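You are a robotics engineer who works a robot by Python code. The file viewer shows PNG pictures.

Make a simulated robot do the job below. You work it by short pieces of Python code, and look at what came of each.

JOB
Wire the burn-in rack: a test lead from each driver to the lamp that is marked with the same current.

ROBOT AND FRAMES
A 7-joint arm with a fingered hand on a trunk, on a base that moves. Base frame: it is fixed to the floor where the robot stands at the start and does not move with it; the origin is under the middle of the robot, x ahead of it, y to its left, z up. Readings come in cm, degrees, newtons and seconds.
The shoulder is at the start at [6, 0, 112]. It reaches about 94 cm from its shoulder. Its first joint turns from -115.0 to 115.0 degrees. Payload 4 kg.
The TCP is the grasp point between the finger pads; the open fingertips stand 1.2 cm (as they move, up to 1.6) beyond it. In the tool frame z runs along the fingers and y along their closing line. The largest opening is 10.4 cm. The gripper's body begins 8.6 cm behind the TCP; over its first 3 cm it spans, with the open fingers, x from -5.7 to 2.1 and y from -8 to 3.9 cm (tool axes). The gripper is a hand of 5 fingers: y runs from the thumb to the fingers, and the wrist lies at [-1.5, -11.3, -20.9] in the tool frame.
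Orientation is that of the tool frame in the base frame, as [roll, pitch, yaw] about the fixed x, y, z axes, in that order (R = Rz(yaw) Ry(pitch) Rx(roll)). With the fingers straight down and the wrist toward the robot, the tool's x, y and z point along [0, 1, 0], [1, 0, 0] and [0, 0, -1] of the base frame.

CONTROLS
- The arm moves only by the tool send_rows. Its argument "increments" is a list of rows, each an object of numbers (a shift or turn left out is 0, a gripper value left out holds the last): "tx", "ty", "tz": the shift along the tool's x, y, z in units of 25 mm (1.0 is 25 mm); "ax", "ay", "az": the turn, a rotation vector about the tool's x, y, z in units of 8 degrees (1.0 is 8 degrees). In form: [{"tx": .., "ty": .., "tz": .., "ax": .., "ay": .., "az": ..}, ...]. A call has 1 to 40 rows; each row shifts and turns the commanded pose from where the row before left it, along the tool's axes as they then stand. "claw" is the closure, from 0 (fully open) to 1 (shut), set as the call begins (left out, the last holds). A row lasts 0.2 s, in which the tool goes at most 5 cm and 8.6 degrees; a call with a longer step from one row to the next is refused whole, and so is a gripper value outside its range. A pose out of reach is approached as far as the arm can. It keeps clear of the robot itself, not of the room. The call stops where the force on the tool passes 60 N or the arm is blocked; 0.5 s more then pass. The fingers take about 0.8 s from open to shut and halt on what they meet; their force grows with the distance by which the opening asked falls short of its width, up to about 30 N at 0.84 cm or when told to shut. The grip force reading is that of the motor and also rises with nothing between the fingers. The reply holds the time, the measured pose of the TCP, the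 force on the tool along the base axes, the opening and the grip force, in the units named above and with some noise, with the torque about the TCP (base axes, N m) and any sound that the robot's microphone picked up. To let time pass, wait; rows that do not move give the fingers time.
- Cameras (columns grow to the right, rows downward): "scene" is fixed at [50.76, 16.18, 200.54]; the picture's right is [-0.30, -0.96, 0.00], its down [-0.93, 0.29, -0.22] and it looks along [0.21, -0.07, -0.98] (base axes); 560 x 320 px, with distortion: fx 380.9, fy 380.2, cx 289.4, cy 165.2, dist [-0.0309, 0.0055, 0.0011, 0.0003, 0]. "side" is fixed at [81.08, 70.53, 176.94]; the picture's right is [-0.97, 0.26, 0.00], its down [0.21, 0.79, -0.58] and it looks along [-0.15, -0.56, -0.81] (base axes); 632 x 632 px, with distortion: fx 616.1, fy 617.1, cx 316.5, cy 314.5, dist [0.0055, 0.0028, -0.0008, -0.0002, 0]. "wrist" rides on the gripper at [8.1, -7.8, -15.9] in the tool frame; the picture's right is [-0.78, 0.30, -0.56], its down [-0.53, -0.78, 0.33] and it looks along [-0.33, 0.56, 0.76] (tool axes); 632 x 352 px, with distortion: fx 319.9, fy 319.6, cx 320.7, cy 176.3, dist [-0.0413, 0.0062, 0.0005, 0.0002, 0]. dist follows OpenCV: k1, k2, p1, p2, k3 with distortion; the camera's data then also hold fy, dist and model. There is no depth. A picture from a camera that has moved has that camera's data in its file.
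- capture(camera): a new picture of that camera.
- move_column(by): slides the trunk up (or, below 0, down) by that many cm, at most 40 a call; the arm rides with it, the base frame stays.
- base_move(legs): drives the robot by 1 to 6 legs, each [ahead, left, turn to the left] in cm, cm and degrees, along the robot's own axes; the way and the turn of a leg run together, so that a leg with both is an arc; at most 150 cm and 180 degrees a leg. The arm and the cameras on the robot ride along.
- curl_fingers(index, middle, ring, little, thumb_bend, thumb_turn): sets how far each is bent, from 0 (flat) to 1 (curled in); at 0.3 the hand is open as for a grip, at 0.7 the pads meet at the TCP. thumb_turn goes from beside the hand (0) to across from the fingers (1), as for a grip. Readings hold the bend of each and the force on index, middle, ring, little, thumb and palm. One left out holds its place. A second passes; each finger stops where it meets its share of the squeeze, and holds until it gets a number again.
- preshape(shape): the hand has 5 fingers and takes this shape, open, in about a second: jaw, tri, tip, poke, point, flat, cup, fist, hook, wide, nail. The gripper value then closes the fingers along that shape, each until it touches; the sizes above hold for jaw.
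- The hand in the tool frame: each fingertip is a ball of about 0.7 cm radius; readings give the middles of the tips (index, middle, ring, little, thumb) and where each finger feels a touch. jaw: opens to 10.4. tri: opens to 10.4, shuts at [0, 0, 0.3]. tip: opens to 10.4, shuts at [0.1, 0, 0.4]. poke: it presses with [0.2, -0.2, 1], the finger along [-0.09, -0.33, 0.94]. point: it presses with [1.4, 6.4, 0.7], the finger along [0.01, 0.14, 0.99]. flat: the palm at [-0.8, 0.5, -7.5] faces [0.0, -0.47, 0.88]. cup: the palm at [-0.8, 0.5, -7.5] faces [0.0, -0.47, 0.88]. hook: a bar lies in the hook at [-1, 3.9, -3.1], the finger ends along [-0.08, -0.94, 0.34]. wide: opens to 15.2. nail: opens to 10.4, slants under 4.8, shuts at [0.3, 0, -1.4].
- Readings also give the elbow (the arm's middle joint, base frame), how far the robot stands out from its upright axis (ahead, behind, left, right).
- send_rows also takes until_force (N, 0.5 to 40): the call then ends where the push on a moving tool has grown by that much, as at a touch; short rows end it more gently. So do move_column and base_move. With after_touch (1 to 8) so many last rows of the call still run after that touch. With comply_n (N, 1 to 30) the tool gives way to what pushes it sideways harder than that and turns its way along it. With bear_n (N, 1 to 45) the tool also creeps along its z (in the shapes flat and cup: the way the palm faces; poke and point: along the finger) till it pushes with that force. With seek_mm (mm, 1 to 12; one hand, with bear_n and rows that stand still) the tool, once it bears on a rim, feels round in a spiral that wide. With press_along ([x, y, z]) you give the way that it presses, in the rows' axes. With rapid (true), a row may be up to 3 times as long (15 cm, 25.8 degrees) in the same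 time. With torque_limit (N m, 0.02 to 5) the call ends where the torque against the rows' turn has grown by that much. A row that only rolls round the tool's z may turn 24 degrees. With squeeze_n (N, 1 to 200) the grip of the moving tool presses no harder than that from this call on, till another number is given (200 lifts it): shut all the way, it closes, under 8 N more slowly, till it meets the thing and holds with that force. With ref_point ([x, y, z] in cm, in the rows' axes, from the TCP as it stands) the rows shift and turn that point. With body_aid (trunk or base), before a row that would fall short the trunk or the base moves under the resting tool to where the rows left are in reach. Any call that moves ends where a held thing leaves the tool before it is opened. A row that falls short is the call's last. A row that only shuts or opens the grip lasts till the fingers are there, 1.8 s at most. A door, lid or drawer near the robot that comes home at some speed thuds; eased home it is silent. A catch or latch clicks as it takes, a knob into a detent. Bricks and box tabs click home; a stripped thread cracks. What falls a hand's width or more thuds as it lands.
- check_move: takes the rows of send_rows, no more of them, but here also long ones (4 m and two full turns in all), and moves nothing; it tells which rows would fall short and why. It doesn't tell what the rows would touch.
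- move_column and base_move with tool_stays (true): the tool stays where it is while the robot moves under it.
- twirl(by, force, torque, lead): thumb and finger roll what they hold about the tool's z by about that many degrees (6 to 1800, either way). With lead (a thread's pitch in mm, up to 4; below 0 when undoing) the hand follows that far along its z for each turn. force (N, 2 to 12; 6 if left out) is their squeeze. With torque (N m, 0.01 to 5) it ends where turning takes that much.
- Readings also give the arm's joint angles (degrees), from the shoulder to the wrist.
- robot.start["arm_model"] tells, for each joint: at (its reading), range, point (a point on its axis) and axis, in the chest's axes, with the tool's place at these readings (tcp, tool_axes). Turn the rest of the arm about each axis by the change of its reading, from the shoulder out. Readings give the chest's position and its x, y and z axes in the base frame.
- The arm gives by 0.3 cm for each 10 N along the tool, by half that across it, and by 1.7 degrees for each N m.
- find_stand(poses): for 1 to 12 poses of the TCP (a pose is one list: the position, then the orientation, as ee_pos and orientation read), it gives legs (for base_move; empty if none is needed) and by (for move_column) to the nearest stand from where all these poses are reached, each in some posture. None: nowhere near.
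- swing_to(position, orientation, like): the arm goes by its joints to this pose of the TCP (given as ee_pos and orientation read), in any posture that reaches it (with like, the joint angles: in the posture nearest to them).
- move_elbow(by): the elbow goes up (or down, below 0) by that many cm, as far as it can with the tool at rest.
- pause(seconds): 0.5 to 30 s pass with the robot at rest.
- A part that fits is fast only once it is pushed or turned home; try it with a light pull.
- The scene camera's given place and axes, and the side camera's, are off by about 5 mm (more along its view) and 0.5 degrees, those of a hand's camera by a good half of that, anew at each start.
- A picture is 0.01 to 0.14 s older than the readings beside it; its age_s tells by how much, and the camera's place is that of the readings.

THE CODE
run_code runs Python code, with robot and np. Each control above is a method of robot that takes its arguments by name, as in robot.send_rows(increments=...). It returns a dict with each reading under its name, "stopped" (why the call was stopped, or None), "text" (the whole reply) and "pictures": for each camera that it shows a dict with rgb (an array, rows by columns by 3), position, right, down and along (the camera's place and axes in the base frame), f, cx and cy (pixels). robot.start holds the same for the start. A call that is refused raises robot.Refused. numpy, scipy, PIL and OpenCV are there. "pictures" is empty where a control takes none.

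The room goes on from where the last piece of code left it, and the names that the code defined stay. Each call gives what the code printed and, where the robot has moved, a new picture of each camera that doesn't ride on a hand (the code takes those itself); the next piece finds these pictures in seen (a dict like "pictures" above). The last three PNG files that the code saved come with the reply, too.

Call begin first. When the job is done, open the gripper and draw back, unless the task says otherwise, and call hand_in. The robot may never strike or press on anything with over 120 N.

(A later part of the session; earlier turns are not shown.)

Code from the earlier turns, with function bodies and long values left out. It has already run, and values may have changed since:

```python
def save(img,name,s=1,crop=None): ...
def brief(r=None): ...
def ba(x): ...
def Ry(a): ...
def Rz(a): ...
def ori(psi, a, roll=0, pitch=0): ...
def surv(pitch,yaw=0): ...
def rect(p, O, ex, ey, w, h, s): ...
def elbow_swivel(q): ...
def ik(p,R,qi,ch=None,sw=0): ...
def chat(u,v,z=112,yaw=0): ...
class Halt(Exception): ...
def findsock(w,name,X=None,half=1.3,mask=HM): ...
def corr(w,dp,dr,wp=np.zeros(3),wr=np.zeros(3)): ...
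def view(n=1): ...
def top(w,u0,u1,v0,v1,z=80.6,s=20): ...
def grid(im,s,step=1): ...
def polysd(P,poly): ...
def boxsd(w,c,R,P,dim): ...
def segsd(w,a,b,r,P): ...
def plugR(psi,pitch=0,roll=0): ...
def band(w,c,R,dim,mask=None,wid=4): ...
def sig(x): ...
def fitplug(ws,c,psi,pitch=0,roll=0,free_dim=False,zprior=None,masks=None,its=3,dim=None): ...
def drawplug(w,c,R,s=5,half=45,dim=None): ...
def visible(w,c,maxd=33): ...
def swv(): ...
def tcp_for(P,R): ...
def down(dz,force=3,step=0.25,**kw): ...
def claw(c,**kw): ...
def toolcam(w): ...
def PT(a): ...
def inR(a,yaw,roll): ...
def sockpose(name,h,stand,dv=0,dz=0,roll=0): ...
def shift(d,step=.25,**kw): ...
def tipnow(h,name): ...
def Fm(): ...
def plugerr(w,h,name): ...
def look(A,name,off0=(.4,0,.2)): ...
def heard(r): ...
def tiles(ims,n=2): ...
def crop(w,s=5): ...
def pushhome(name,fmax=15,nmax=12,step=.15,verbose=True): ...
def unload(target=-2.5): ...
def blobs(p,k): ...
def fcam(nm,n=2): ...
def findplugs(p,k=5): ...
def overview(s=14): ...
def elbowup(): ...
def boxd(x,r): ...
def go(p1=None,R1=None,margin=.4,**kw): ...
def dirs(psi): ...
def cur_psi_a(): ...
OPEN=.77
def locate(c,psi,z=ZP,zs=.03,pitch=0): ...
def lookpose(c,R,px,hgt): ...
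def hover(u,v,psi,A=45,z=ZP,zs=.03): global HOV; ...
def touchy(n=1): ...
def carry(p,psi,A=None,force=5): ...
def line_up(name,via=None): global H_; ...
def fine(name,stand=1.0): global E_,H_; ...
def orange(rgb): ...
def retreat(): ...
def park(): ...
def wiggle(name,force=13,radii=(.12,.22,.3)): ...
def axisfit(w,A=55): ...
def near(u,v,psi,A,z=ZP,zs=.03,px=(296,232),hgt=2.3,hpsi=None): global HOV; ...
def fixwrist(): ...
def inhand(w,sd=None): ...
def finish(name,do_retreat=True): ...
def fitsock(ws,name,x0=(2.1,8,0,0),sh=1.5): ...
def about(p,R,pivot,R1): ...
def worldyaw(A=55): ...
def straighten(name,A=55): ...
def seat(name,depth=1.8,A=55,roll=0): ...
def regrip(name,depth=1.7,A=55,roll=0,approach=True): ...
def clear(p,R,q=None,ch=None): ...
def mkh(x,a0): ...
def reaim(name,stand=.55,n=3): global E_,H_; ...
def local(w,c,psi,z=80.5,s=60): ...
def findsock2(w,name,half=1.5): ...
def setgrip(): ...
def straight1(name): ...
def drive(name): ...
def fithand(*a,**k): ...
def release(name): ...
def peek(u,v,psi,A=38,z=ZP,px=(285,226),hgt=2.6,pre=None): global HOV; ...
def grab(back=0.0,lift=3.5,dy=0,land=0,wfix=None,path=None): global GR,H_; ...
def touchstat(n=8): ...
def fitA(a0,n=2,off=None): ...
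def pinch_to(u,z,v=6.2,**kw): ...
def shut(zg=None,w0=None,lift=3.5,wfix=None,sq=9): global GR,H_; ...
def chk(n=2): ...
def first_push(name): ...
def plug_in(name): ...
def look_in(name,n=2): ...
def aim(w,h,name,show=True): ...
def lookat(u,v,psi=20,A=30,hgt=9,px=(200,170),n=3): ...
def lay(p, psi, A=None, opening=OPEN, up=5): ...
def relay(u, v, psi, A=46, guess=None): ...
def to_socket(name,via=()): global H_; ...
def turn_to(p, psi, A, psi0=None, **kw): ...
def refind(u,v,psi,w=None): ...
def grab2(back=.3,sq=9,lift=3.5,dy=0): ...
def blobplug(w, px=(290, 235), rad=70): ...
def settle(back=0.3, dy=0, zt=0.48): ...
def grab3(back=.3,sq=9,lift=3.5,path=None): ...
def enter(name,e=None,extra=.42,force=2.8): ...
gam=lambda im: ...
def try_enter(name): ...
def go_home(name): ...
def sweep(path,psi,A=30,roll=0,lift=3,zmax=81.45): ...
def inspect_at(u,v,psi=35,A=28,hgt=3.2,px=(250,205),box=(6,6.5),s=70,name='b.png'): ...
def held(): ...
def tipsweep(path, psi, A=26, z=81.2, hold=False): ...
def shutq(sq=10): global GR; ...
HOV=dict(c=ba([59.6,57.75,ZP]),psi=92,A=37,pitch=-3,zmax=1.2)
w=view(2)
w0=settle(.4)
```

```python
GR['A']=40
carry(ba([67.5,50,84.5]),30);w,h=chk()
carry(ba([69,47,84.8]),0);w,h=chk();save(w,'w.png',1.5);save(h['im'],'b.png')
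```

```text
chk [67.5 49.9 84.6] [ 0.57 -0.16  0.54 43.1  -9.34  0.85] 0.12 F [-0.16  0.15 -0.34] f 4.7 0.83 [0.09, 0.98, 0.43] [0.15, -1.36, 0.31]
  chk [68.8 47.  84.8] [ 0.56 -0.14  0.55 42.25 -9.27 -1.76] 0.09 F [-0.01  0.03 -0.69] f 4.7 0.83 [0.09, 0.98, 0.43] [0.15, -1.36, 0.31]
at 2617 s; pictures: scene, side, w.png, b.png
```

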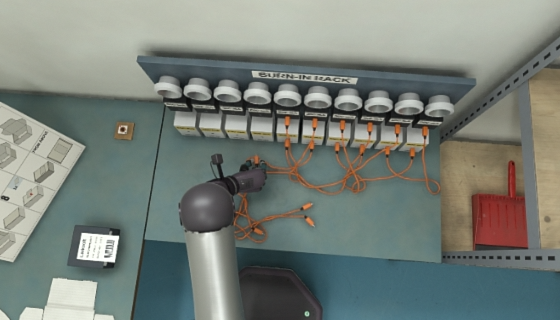

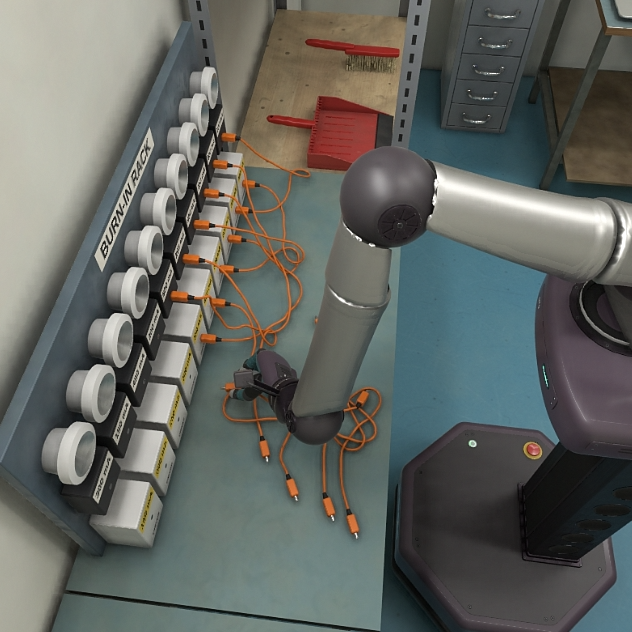

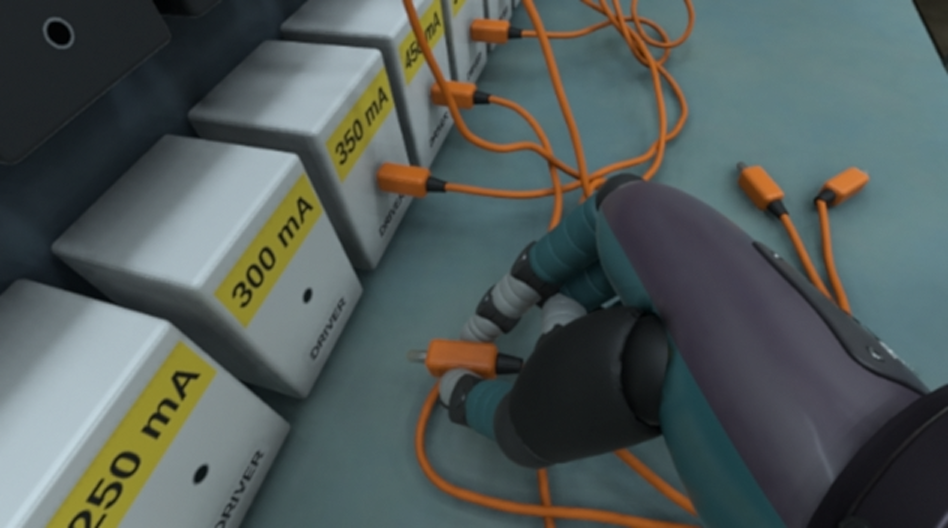

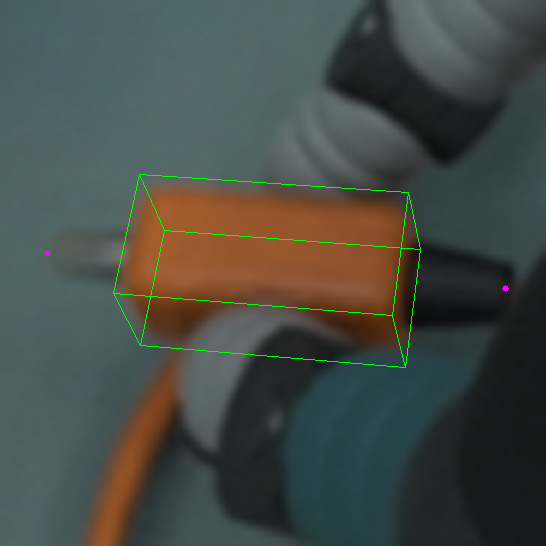

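```python
GR['A']=42.3
to_socket('D4');try_enter('D4')
```

```text
chk [71.1 46.2 85.2] [ 0.58 -0.13  0.49 40.56 -9.15  1.2 ] 0.07 F [ 0.23  0.09 -0.09] f 5.0 0.99 [0.09, 0.98, 0.43] [0.22, -1.37, 0.23]
 b [ 0.58 -0.1   0.56 40.44 -9.2   1.41] 0.07
 c [ 0.6  -0.14  0.58 40.78 -5.88 -0.47] 0.08 aim [1.1  0.12 0.01] 0.97 [-2.16  1.74] F [-0.4   0.1  -0.09] t2622 p[84.95, 15.96, 85.15] o[179.9, -40.5, -30.8] F[-0.34, 0.24, -0.09] gap0.92 gf6.0 q[-9, 74, 15, 83, 85, -62, 24] stop:None 15
  reaim [0.58 0.07 0.06] side -0.04 0.97
 enter depth 0.50 [ 0.52 -0.1  -0.07] F [-2.05  0.56 -0.22] [] 
 in [ 0.43 -0.12  0.52 45.33 -7.15 -2.93] 0.08 centre [-2.05  0.   -0.02] yaw -1.9 pitch -4.8 tcp [-2.49 -0.05  0.5 ] F [-2.    0.84 -0.44] f 11.4
at 2626 s; pictures: scene, side, a.png, w.png, b.png
```

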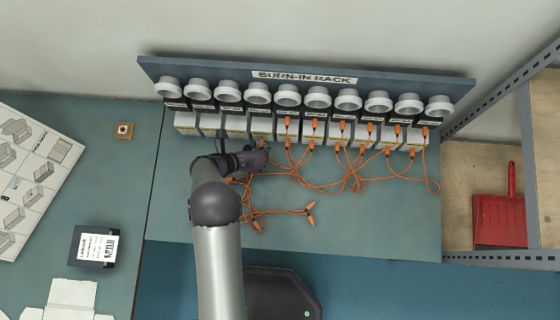

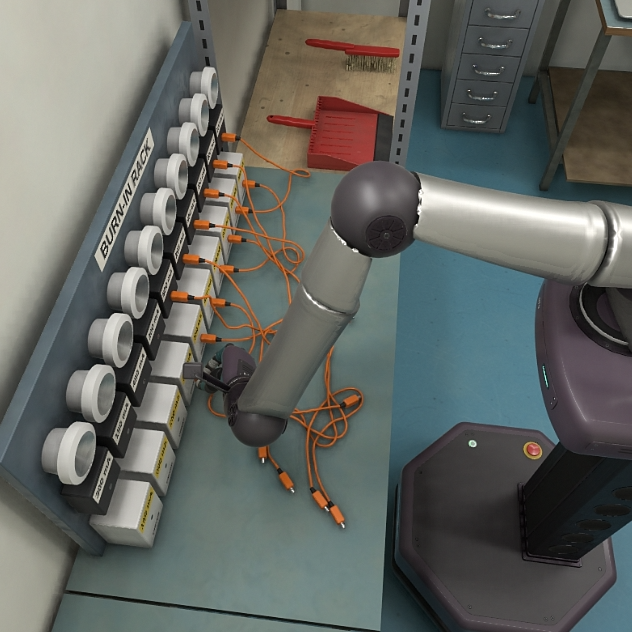

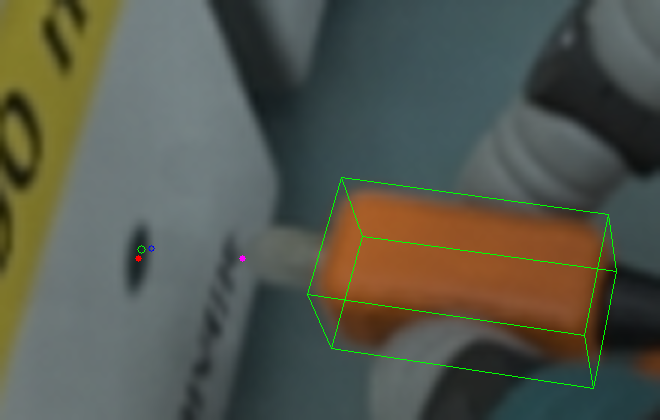

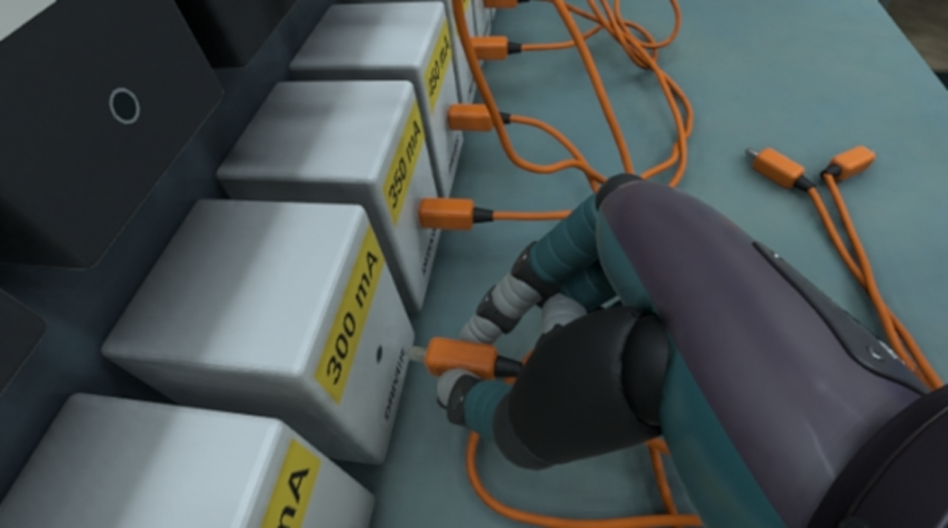

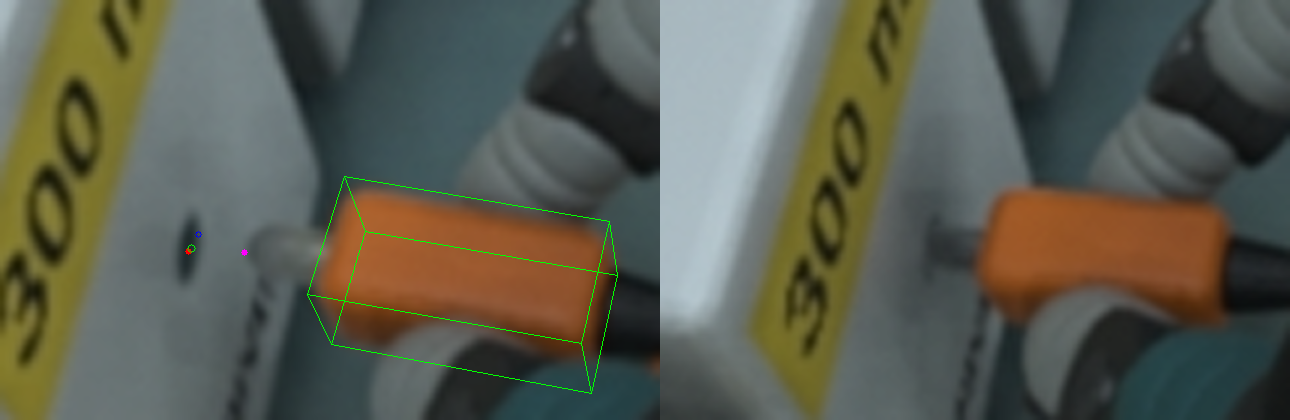

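```python
go_home('D4')
```

```text
push [(-6.3, 0.5, -0.2, -2.28), (-8.1, 1.2, 0.1, -2.34)]
 in [ 0.36 -0.03  0.55 46.51 -8.17 -0.41] 0.08 centre [-1.98 -0.11  0.14] yaw -1.0 pitch -6.0 tcp [-2.34 -0.08  0.69] F [-7.97  0.36 -0.39] f 13.1
 wiggle 0.1 [-9.93  1.98  1.1 ] [-1.99 -0.16  0.3 ] [] None
   [ 0.33 -0.06  0.56 42.71 -7.08 -0.79] 0.08 centre [-1.63 -0.14 -0.24] yaw 0.1 pitch 1.1 [-9.94  2.71  1.12] 21.9 [ 0.12 -1.22  0.2 ]
 wiggle 0.1 [-11.64   0.88  -1.3 ] [-1.53 -0.08  0.42] ['heard: snap'] None
   [ 0.27 -0.06  0.52 41.74 -7.92  0.1 ] 0.09 centre [-1.22 -0.05 -0.08] yaw 0.8 pitch 1.9 [-12.49   1.45  -1.16] 23.1 [ 0.12 -1.22  0.2 ]
D4 SNAP
at 2654 s; pictures: scene, side, b.png, c.png
```

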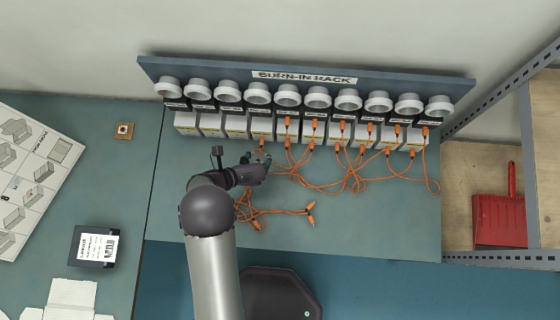

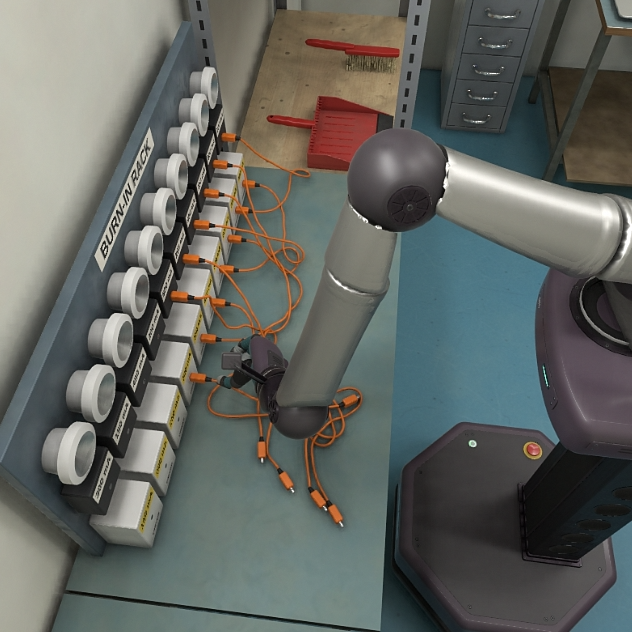

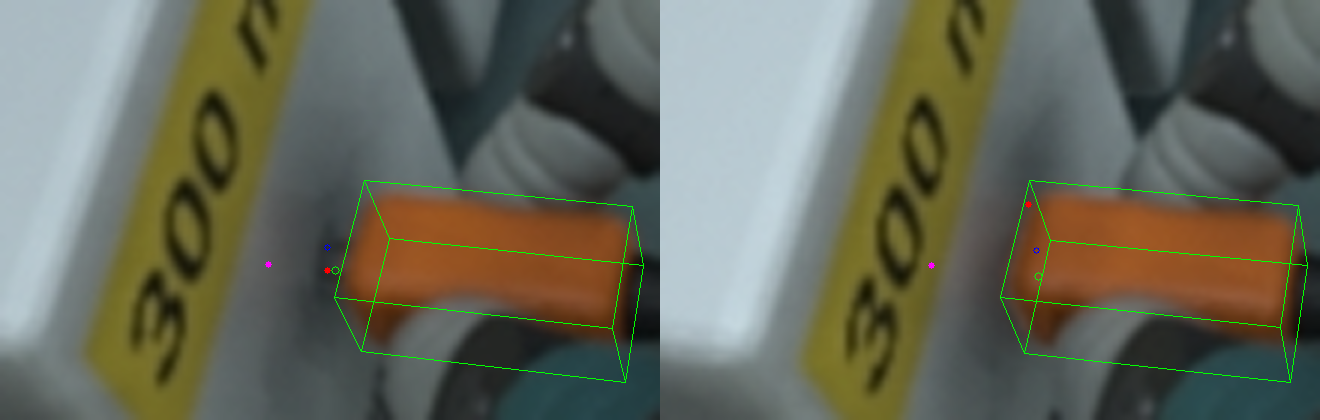

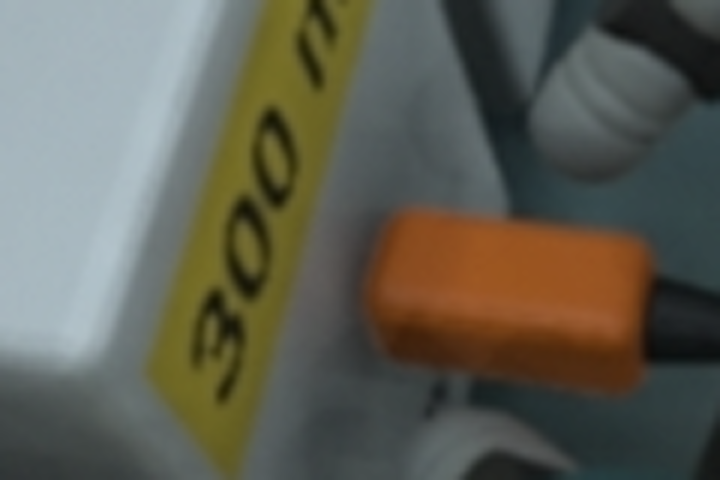

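```python
w=lookat(58,51,psi=20,A=30,hgt=11,px=(200,190));save(w,'w.png',2)
park();overview()
```

```text
Traceback (most recent call last):
  File "code123", line 6, in lookat
    R=ori(psi,A);p=lookpose(ba([u,v,80.3]),R,px,hgt);turn_to(p,psi,A,until_force=5);return view(n)
                                                     ~~~~~~~^^^^^^^^^^^^^^^^^^^^^^^
  File "code145", line 9, in turn_to
    go(p0+(np.array(p)-p0)*i/n,ori(ps0+(psi-ps0)*i/n,A),fix=False,quiet=True,**kw)
    ~~^^^^^^^^^^^^^^^^^^^^^^^^^^^^^^^^^^^^^^^^^^^^^^^^^^^^^^^^^^^^^^^^^^^^^^^^^^^^
  File "code34", line 28, in go
    return _go(p1,R1,**kw)
  File "code10", line 13, in go
    raise Halt(brief(r)+' '+e)
Halt: t2665 p[60.66, 31.5, 91.47] o[179.5, -31.0, -3.5] F[-0.2, -0.5, -0.6] gap2.89 gf0.1 q[-22, 56, 22, 139, 70, -68, 52] stop:None out of reach, approached as far as the arm can: row 12 (row 12: the arm would meet the robot's body; short by 1.6 cm and 2.0 degrees)
at 2665 s; pictures: scene, side
```

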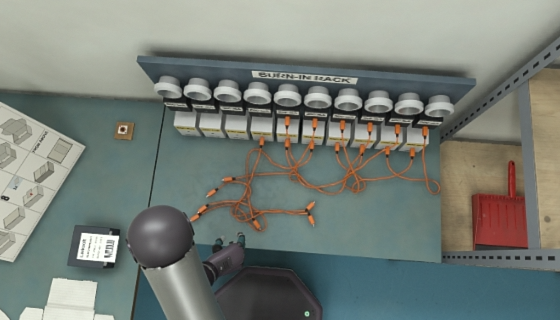

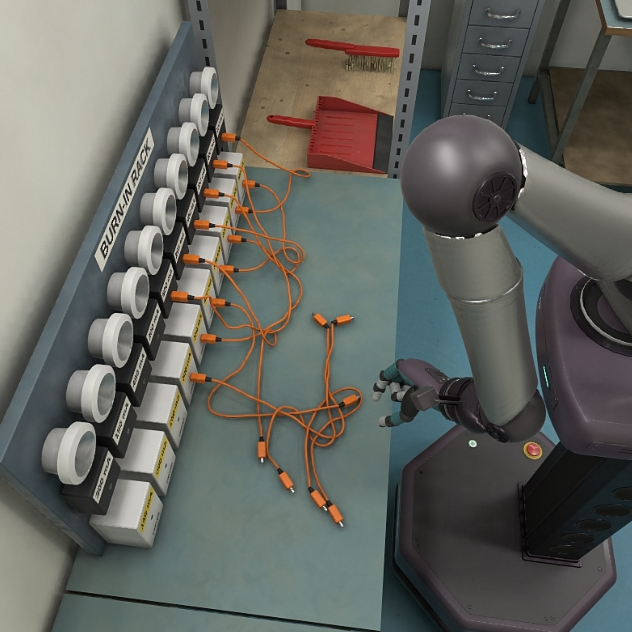

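```python
w=view(3);save(w,'w.png',2);overview()
```

```text
0:(50.1,65.4,128) 1:(52.9,63.3,143) 2:(58.5,61.0,130) 3:(63.1,56.2,96) 4:(61.6,49.4,-150) 5:(49.5,45.6,-145) 6:(76.8,44.3,-7) 7:(76.8,35.9,-4) 8:(56.7,29.4,-45) 9:(52.2,28.8,-149) 10:(76.8,10.9,-13)
at 2665 s; pictures: scene, side, w.png, ov.png
```

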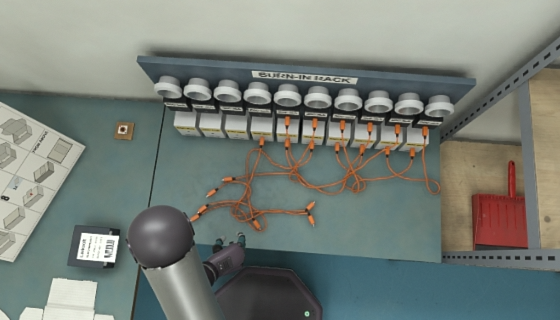

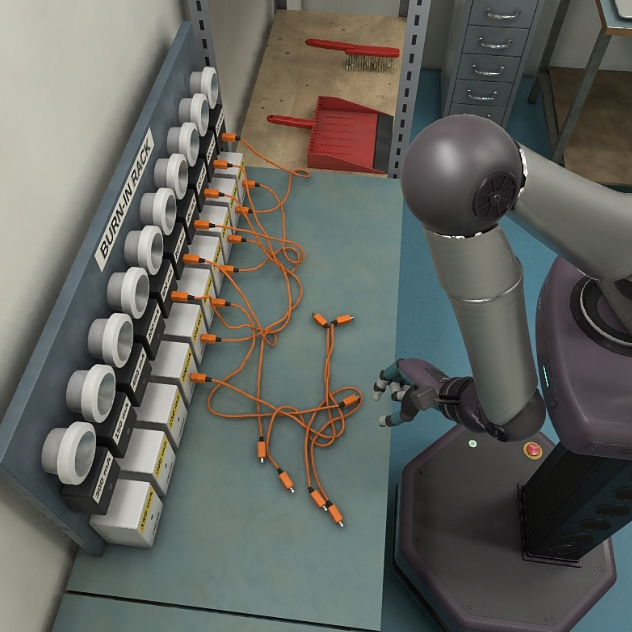

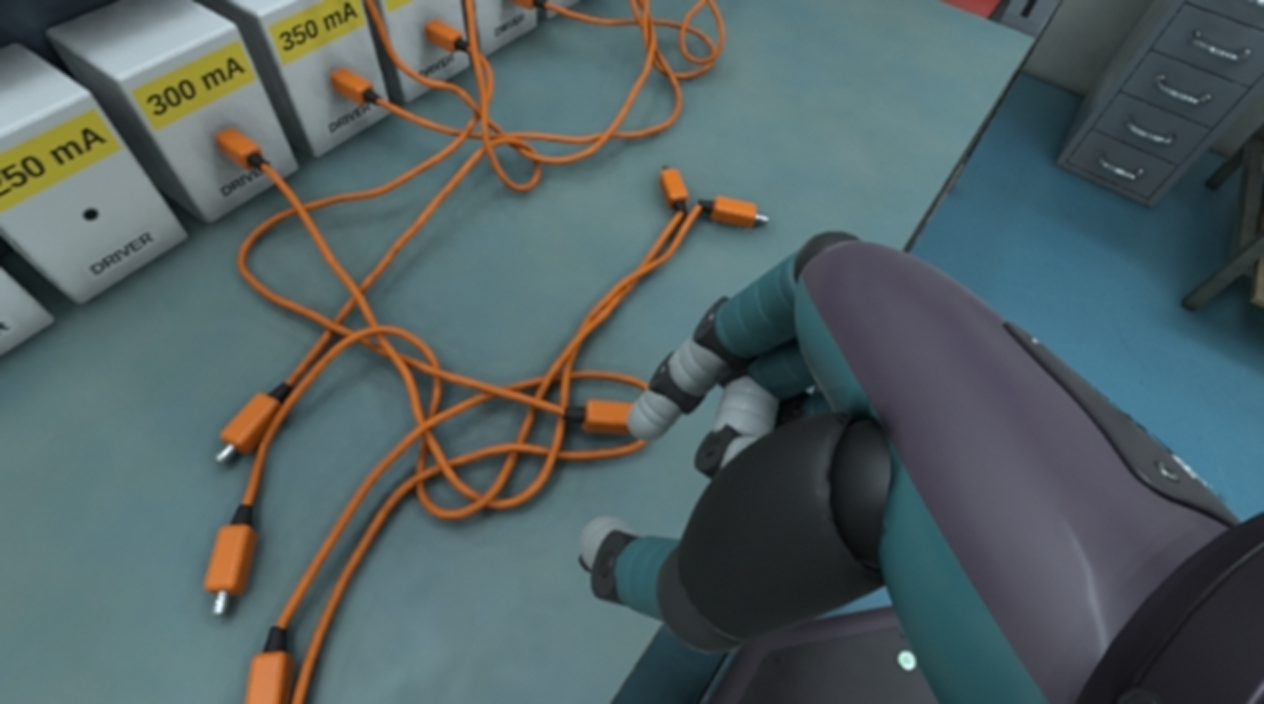

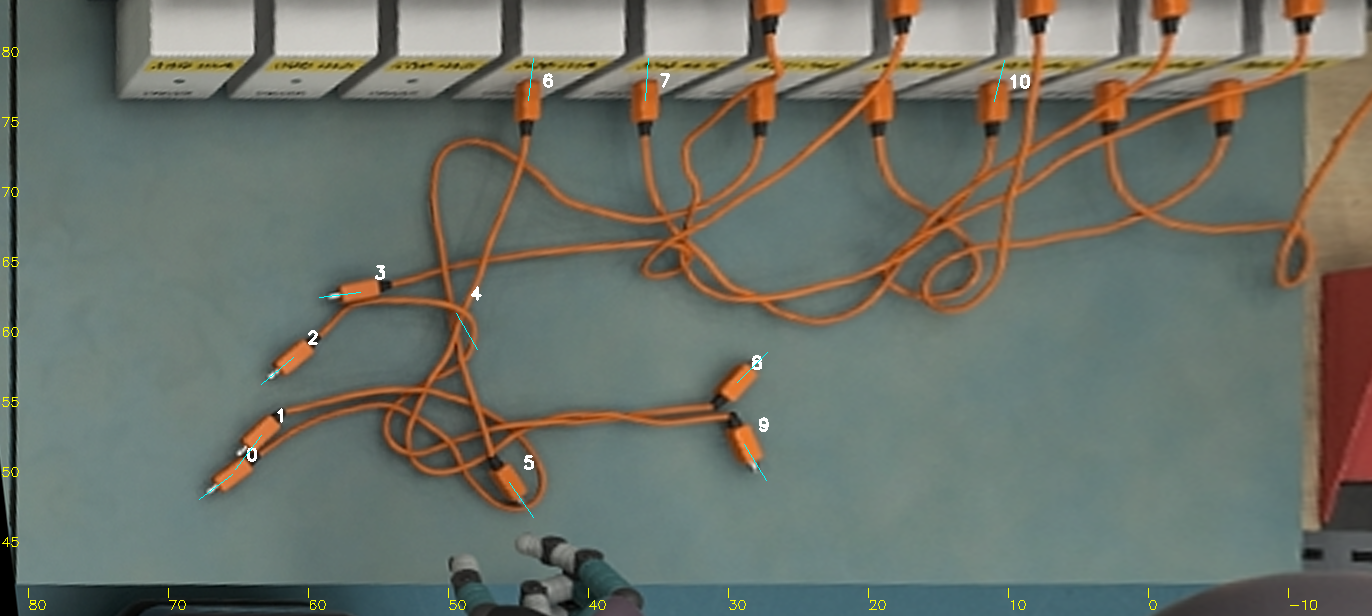

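```python
go(ba([55,52,92]),fix=False,quiet=True,until_force=5);elbowup();claw(OPEN)
x=peek(58.5,61.0,130,A=38,pre=[59,58,91])
```

```text
peek [ 58.52  60.92  80.67 129.08  -1.74  -0.85] 0.11 [564] t2682 p[76.58, 32.14, 83.49] o[179.8, -38.1, 108.7] F[-0.29, 0.55, -0.07] gap2.44 gf0.1 q[4, 72, 0, 88, -99, -52, 77] stop:None 0 (np.float64(5.064437801304578), 'table', 8)
at 2682 s; pictures: scene, side, a.png, w.png
```

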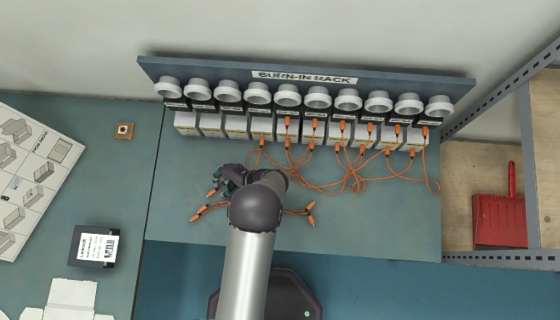

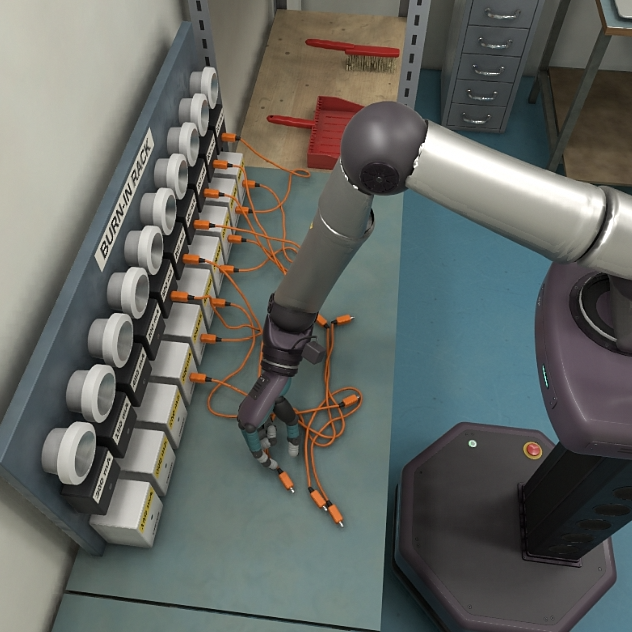

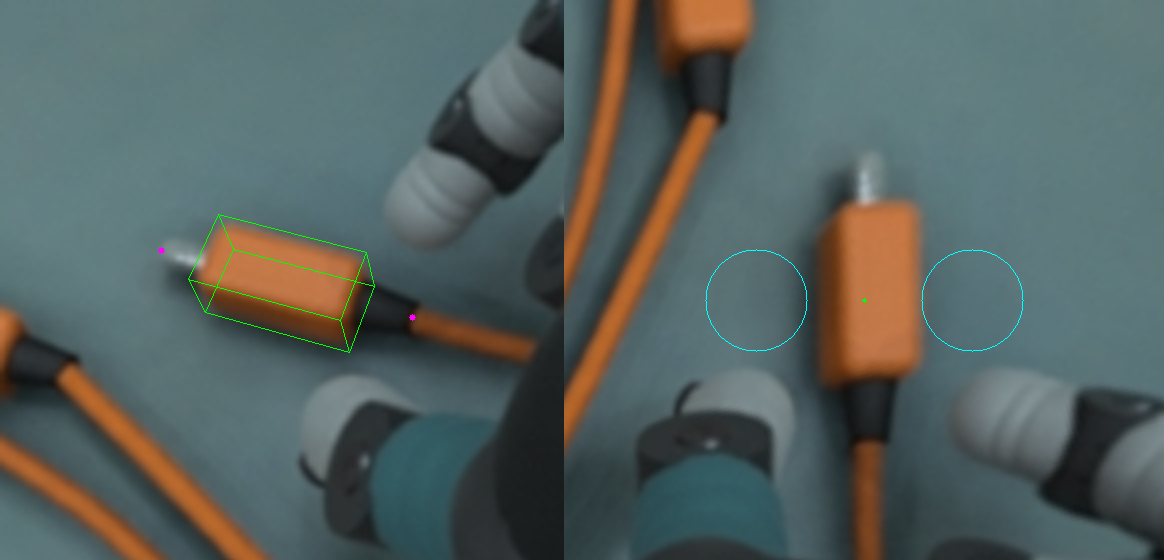

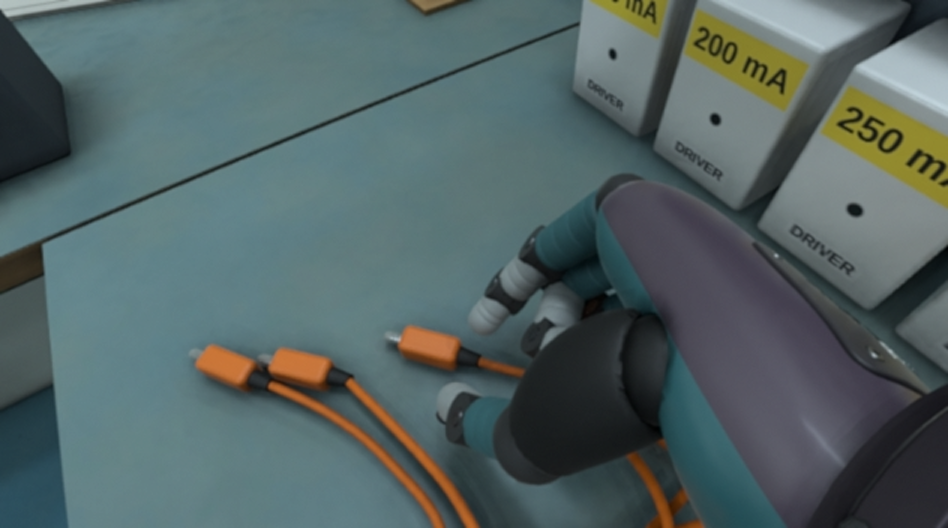

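```python
HOV['A']=35
grab3(back=.4,sq=13,lift=4);save(view(1),'w.png',1.5)
```

```text
down z 81.25 [0.0, 0.1, 0.0, 0.0, 1.4, 0.0] [None, None, None, None, [-0.5, -2.24, 1.19]]
 at [58.94 60.47 81.27] [0.0, 0.0, 0.0, 0.0, 0.4, 0.0]
  bottom z 81.32 [ 58.54  60.84  80.67 129.93  -2.32  -3.13] 0.11 err -0.21 -0.10 [0.1, 0.1, 0.0, 0.0, 0.9, 0.1]
  bottom z 81.21 [ 58.63  60.78  80.66 129.14  -3.14  -2.05] 0.11 err -0.10 0.04 [0.0, 0.0, 0.0, 0.0, 0.6, 0.0]
 shut 0.83 5.0 [5.5, 0.0, 0.0, 0.1, 5.9, 0.0] [[0.16, 0.65, 0.34], None, None, None, [-0.01, -0.7, 0.39]]
 held [ 0.57 -0.07  0.57 34.41 -0.16 -2.55] 0.08 w0 0.57 gf 5.9 gap 0.94 F [ 0.14 -0.02  0.04] [0.09, 1.08, 0.35] [0.01, -1.23, 0.28]
at 2697 s; pictures: scene, side, b.png, w.png
```

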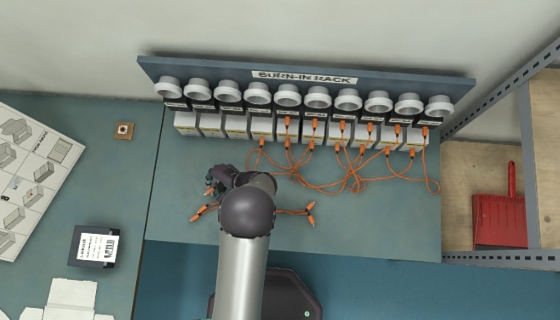

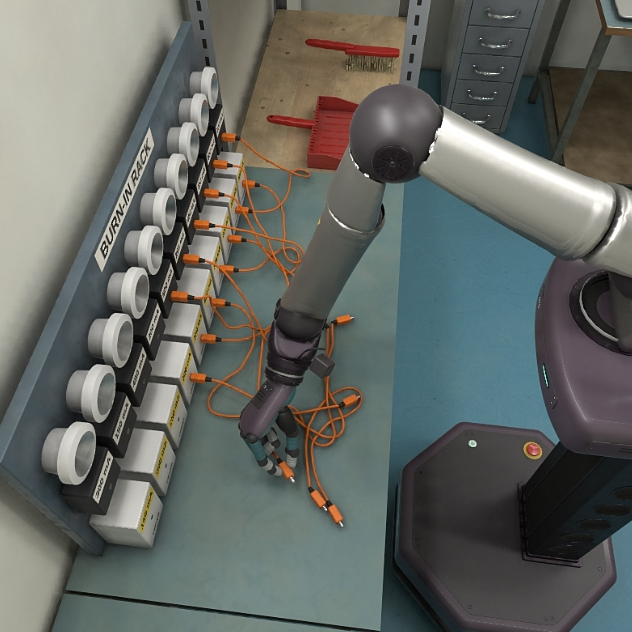

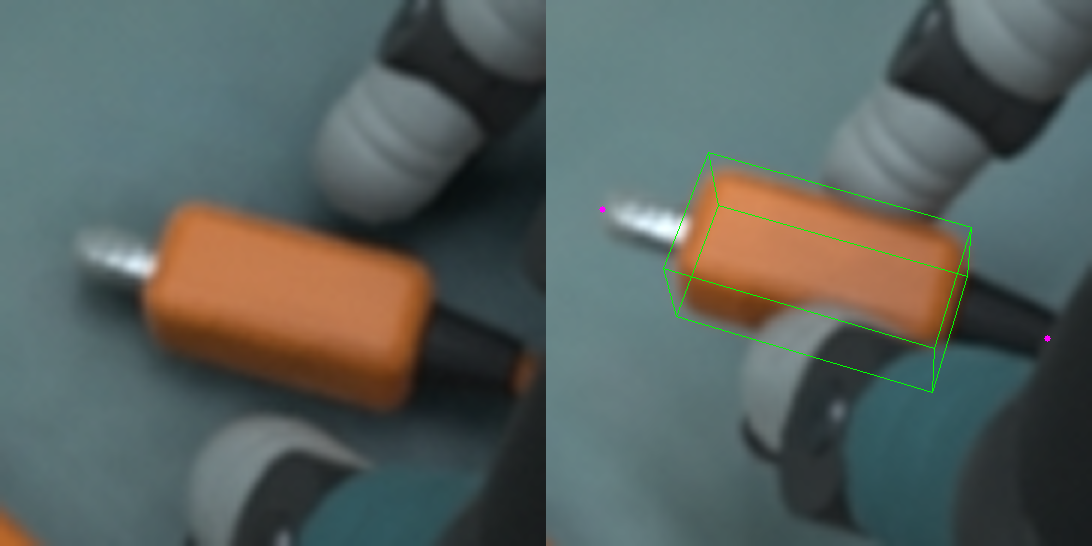

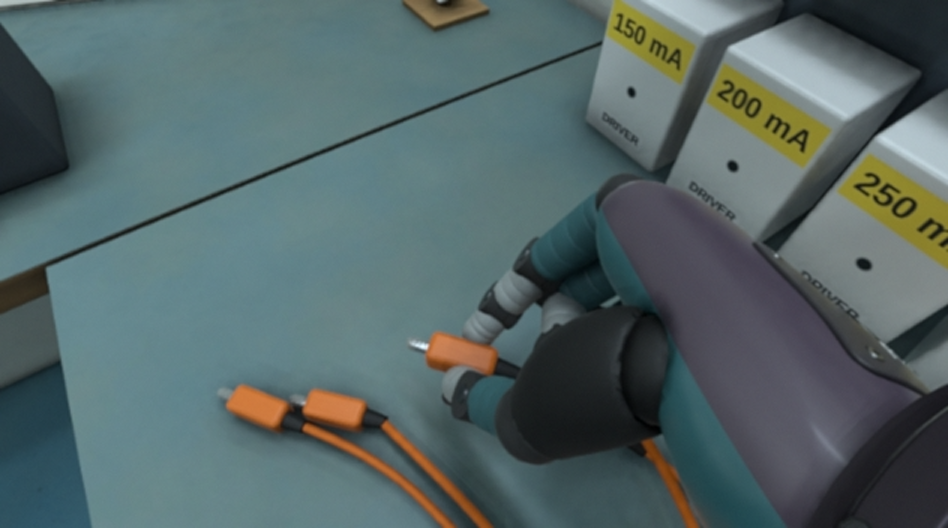

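```python
GR['A']=35
carry(ba([64,58,87]),80);chk(1)
carry(ba([68,51,88]),20);chk(1)
carry(ba([66,42,87]),-30);w,h=chk(1)
carry(ba([61,37.5,84.5]),-62);w,h=chk(1);save(w,'w.png',1.5)
```

```text
chk [64.1 58.1 86.9] [ 0.59 -0.06  0.59 33.79 -0.79 -2.49] 0.07 F [ 0.38 -0.15  0.17] f 5.5 0.94 [0.09, 1.08, 0.35] [0.01, -1.23, 0.28]
  chk [68.1 51.  87.9] [ 0.45 -0.53 -0.27 24.08 -5.94 22.17] 0.28 F [0.21 0.07 0.04] f 5.4 0.94 [0.09, 1.08, 0.35] [0.01, -1.23, 0.28]
  chk [66.1 42.  87. ] [ 0.61 -0.04  0.61 33.48  0.32  0.51] 0.18 F [ 0.14 -0.32 -0.13] f 5.3 0.94 [0.09, 1.08, 0.35] [0.01, -1.23, 0.28]
  chk [60.8 37.5 84.4] [ 0.65 -0.    0.55 29.86  1.13  1.71] 0.07 F [ 0.31 -0.48 -0.4 ] f 5.2 0.88 [0.15, 1.19, 0.41] [0.17, -1.22, 0.26]
at 2714 s; pictures: scene, side, w.png
```

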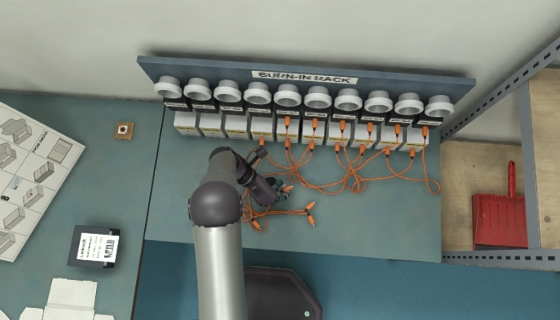

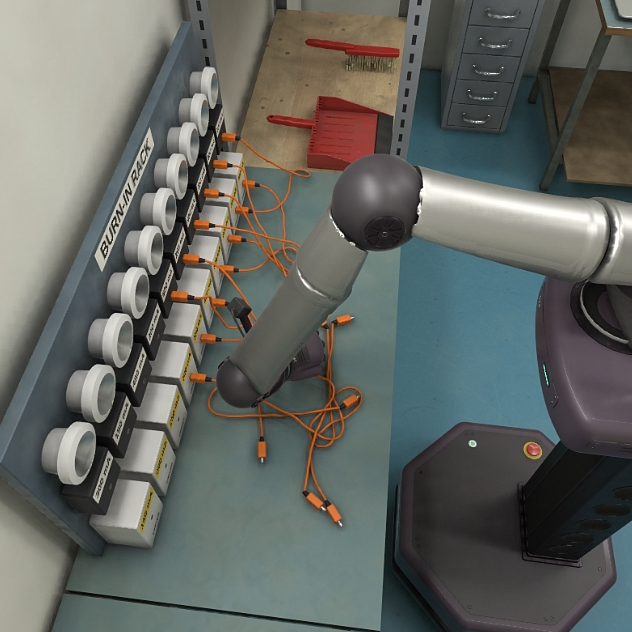

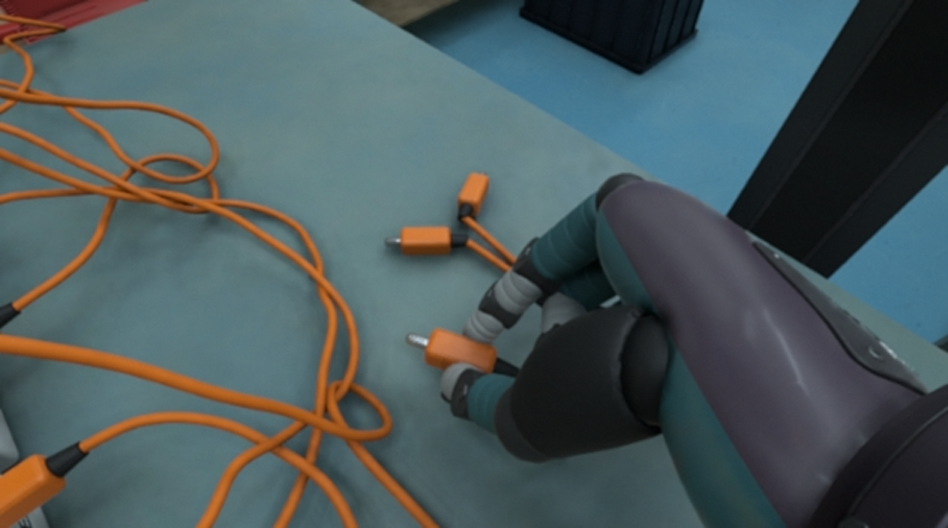

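```python
GR['A']=32
lay((60.3,37.5),-65,up=7)
turn_to(ba([56,50,94]),0,28);elbowup()
turn_to(ba([50,47,92]),20,28)
w=view(3);save(w,'w.png',2);overview()
```

```text
lay z 81.3 None [ 0.35 -0.61  0.9 ]
0:(50.3,65.3,127) 1:(53.5,63.8,146) 2:(63.2,56.3,102) 3:(49.4,45.7,-140) 4:(76.8,44.3,-9) 5:(76.8,35.9,-7) 6:(62.4,34.3,-60) 7:(56.7,29.4,-43) 8:(52.2,28.8,-152) 9:(76.8,19.3,-12) 10:(76.8,10.9,-13)
at 2727 s; pictures: scene, side, w.png, ov.png
```

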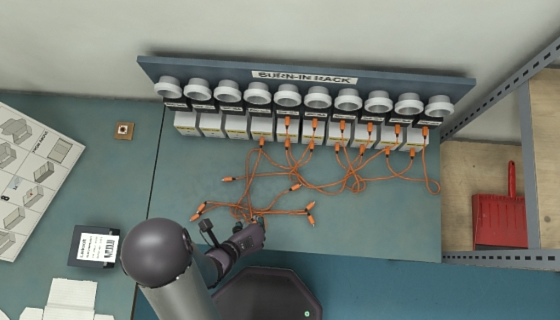

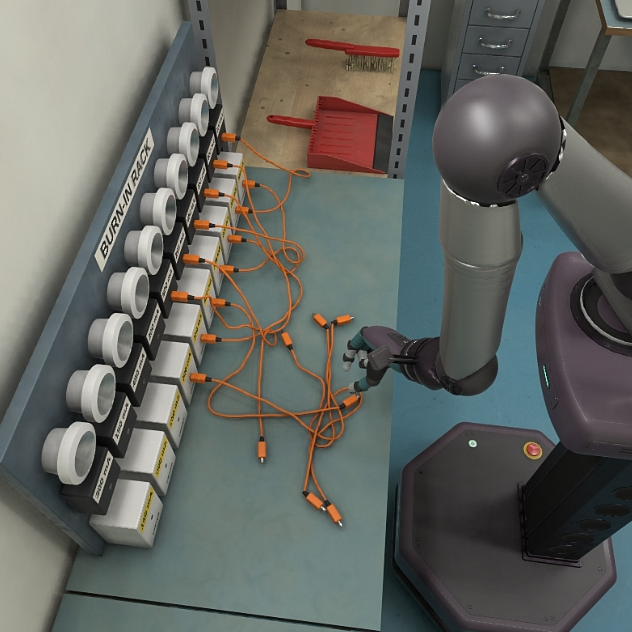

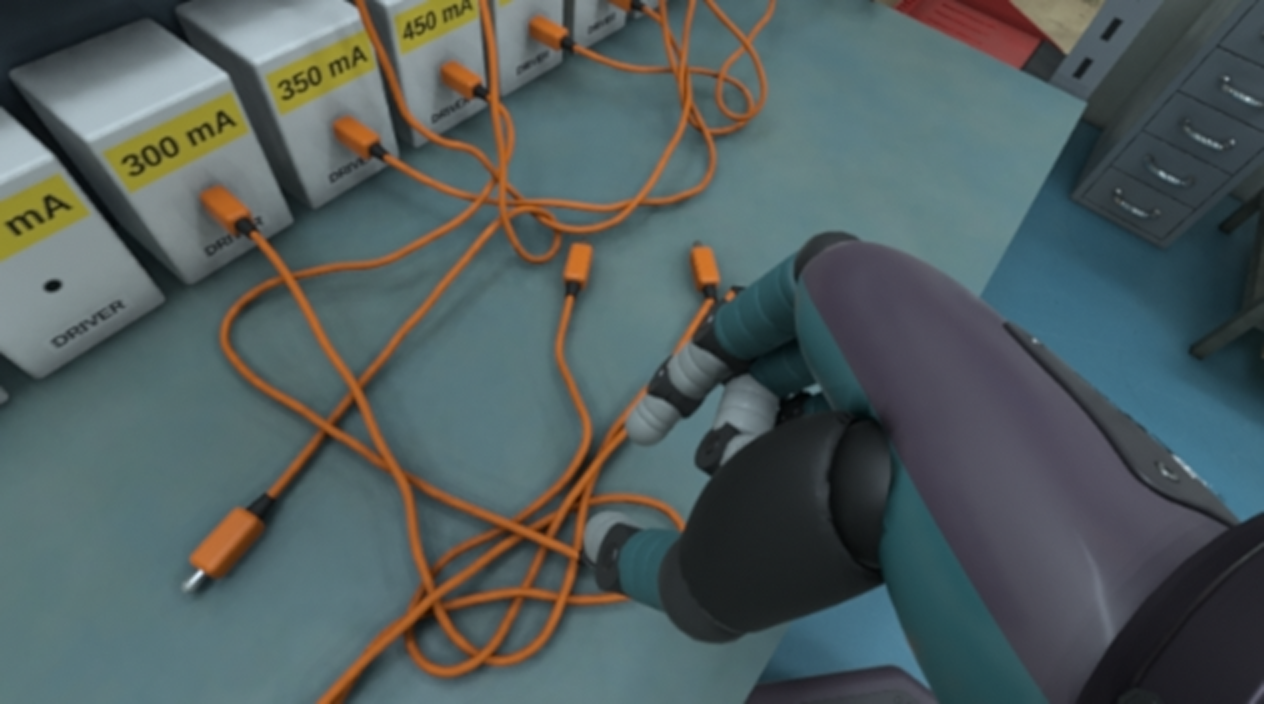

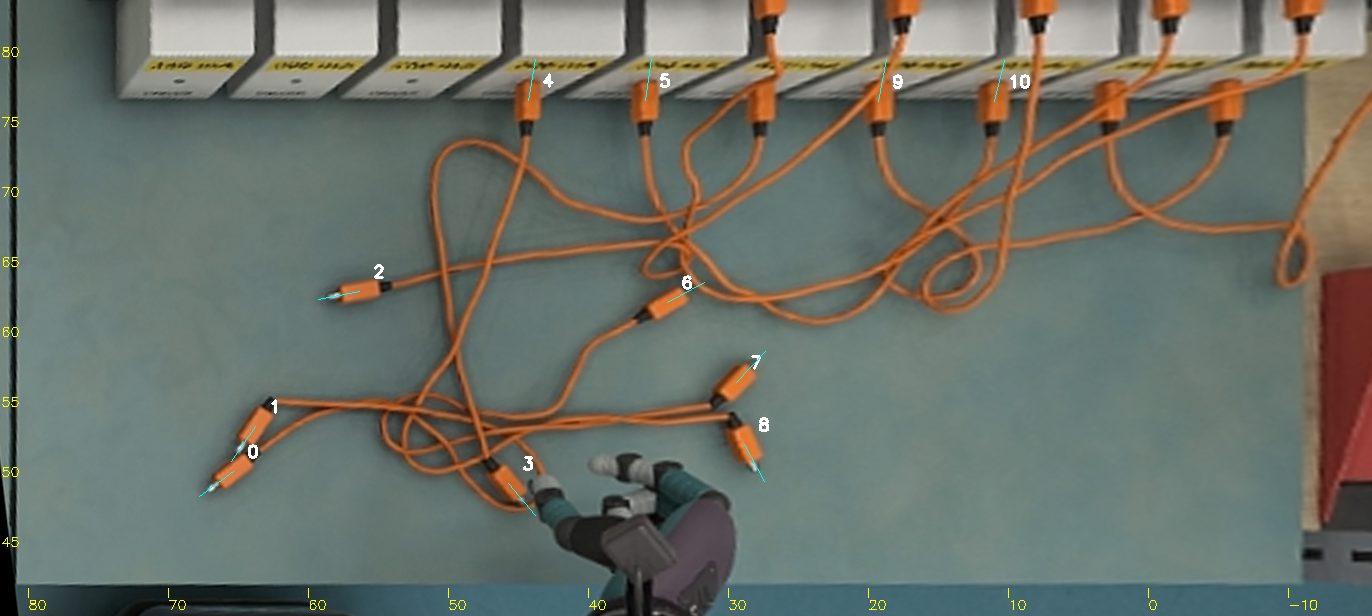

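```python
x=peek(63.2,56.3,98,A=37,pre=[61,54,91])
```

```text
peek [63.25 56.09 80.67 99.16 -1.79 -0.96] 0.1 [499] t2734 p[77.53, 27.05, 83.47] o[179.8, -37.0, 76.4] F[0.04, -0.39, 0.11] gap2.58 gf0.1 q[6, 70, -3, 102, -60, -48, 62] stop:None -3 (np.float64(5.18858976433269), 'table', 8)
at 2734 s; pictures: scene, side, a.png, w.png
```

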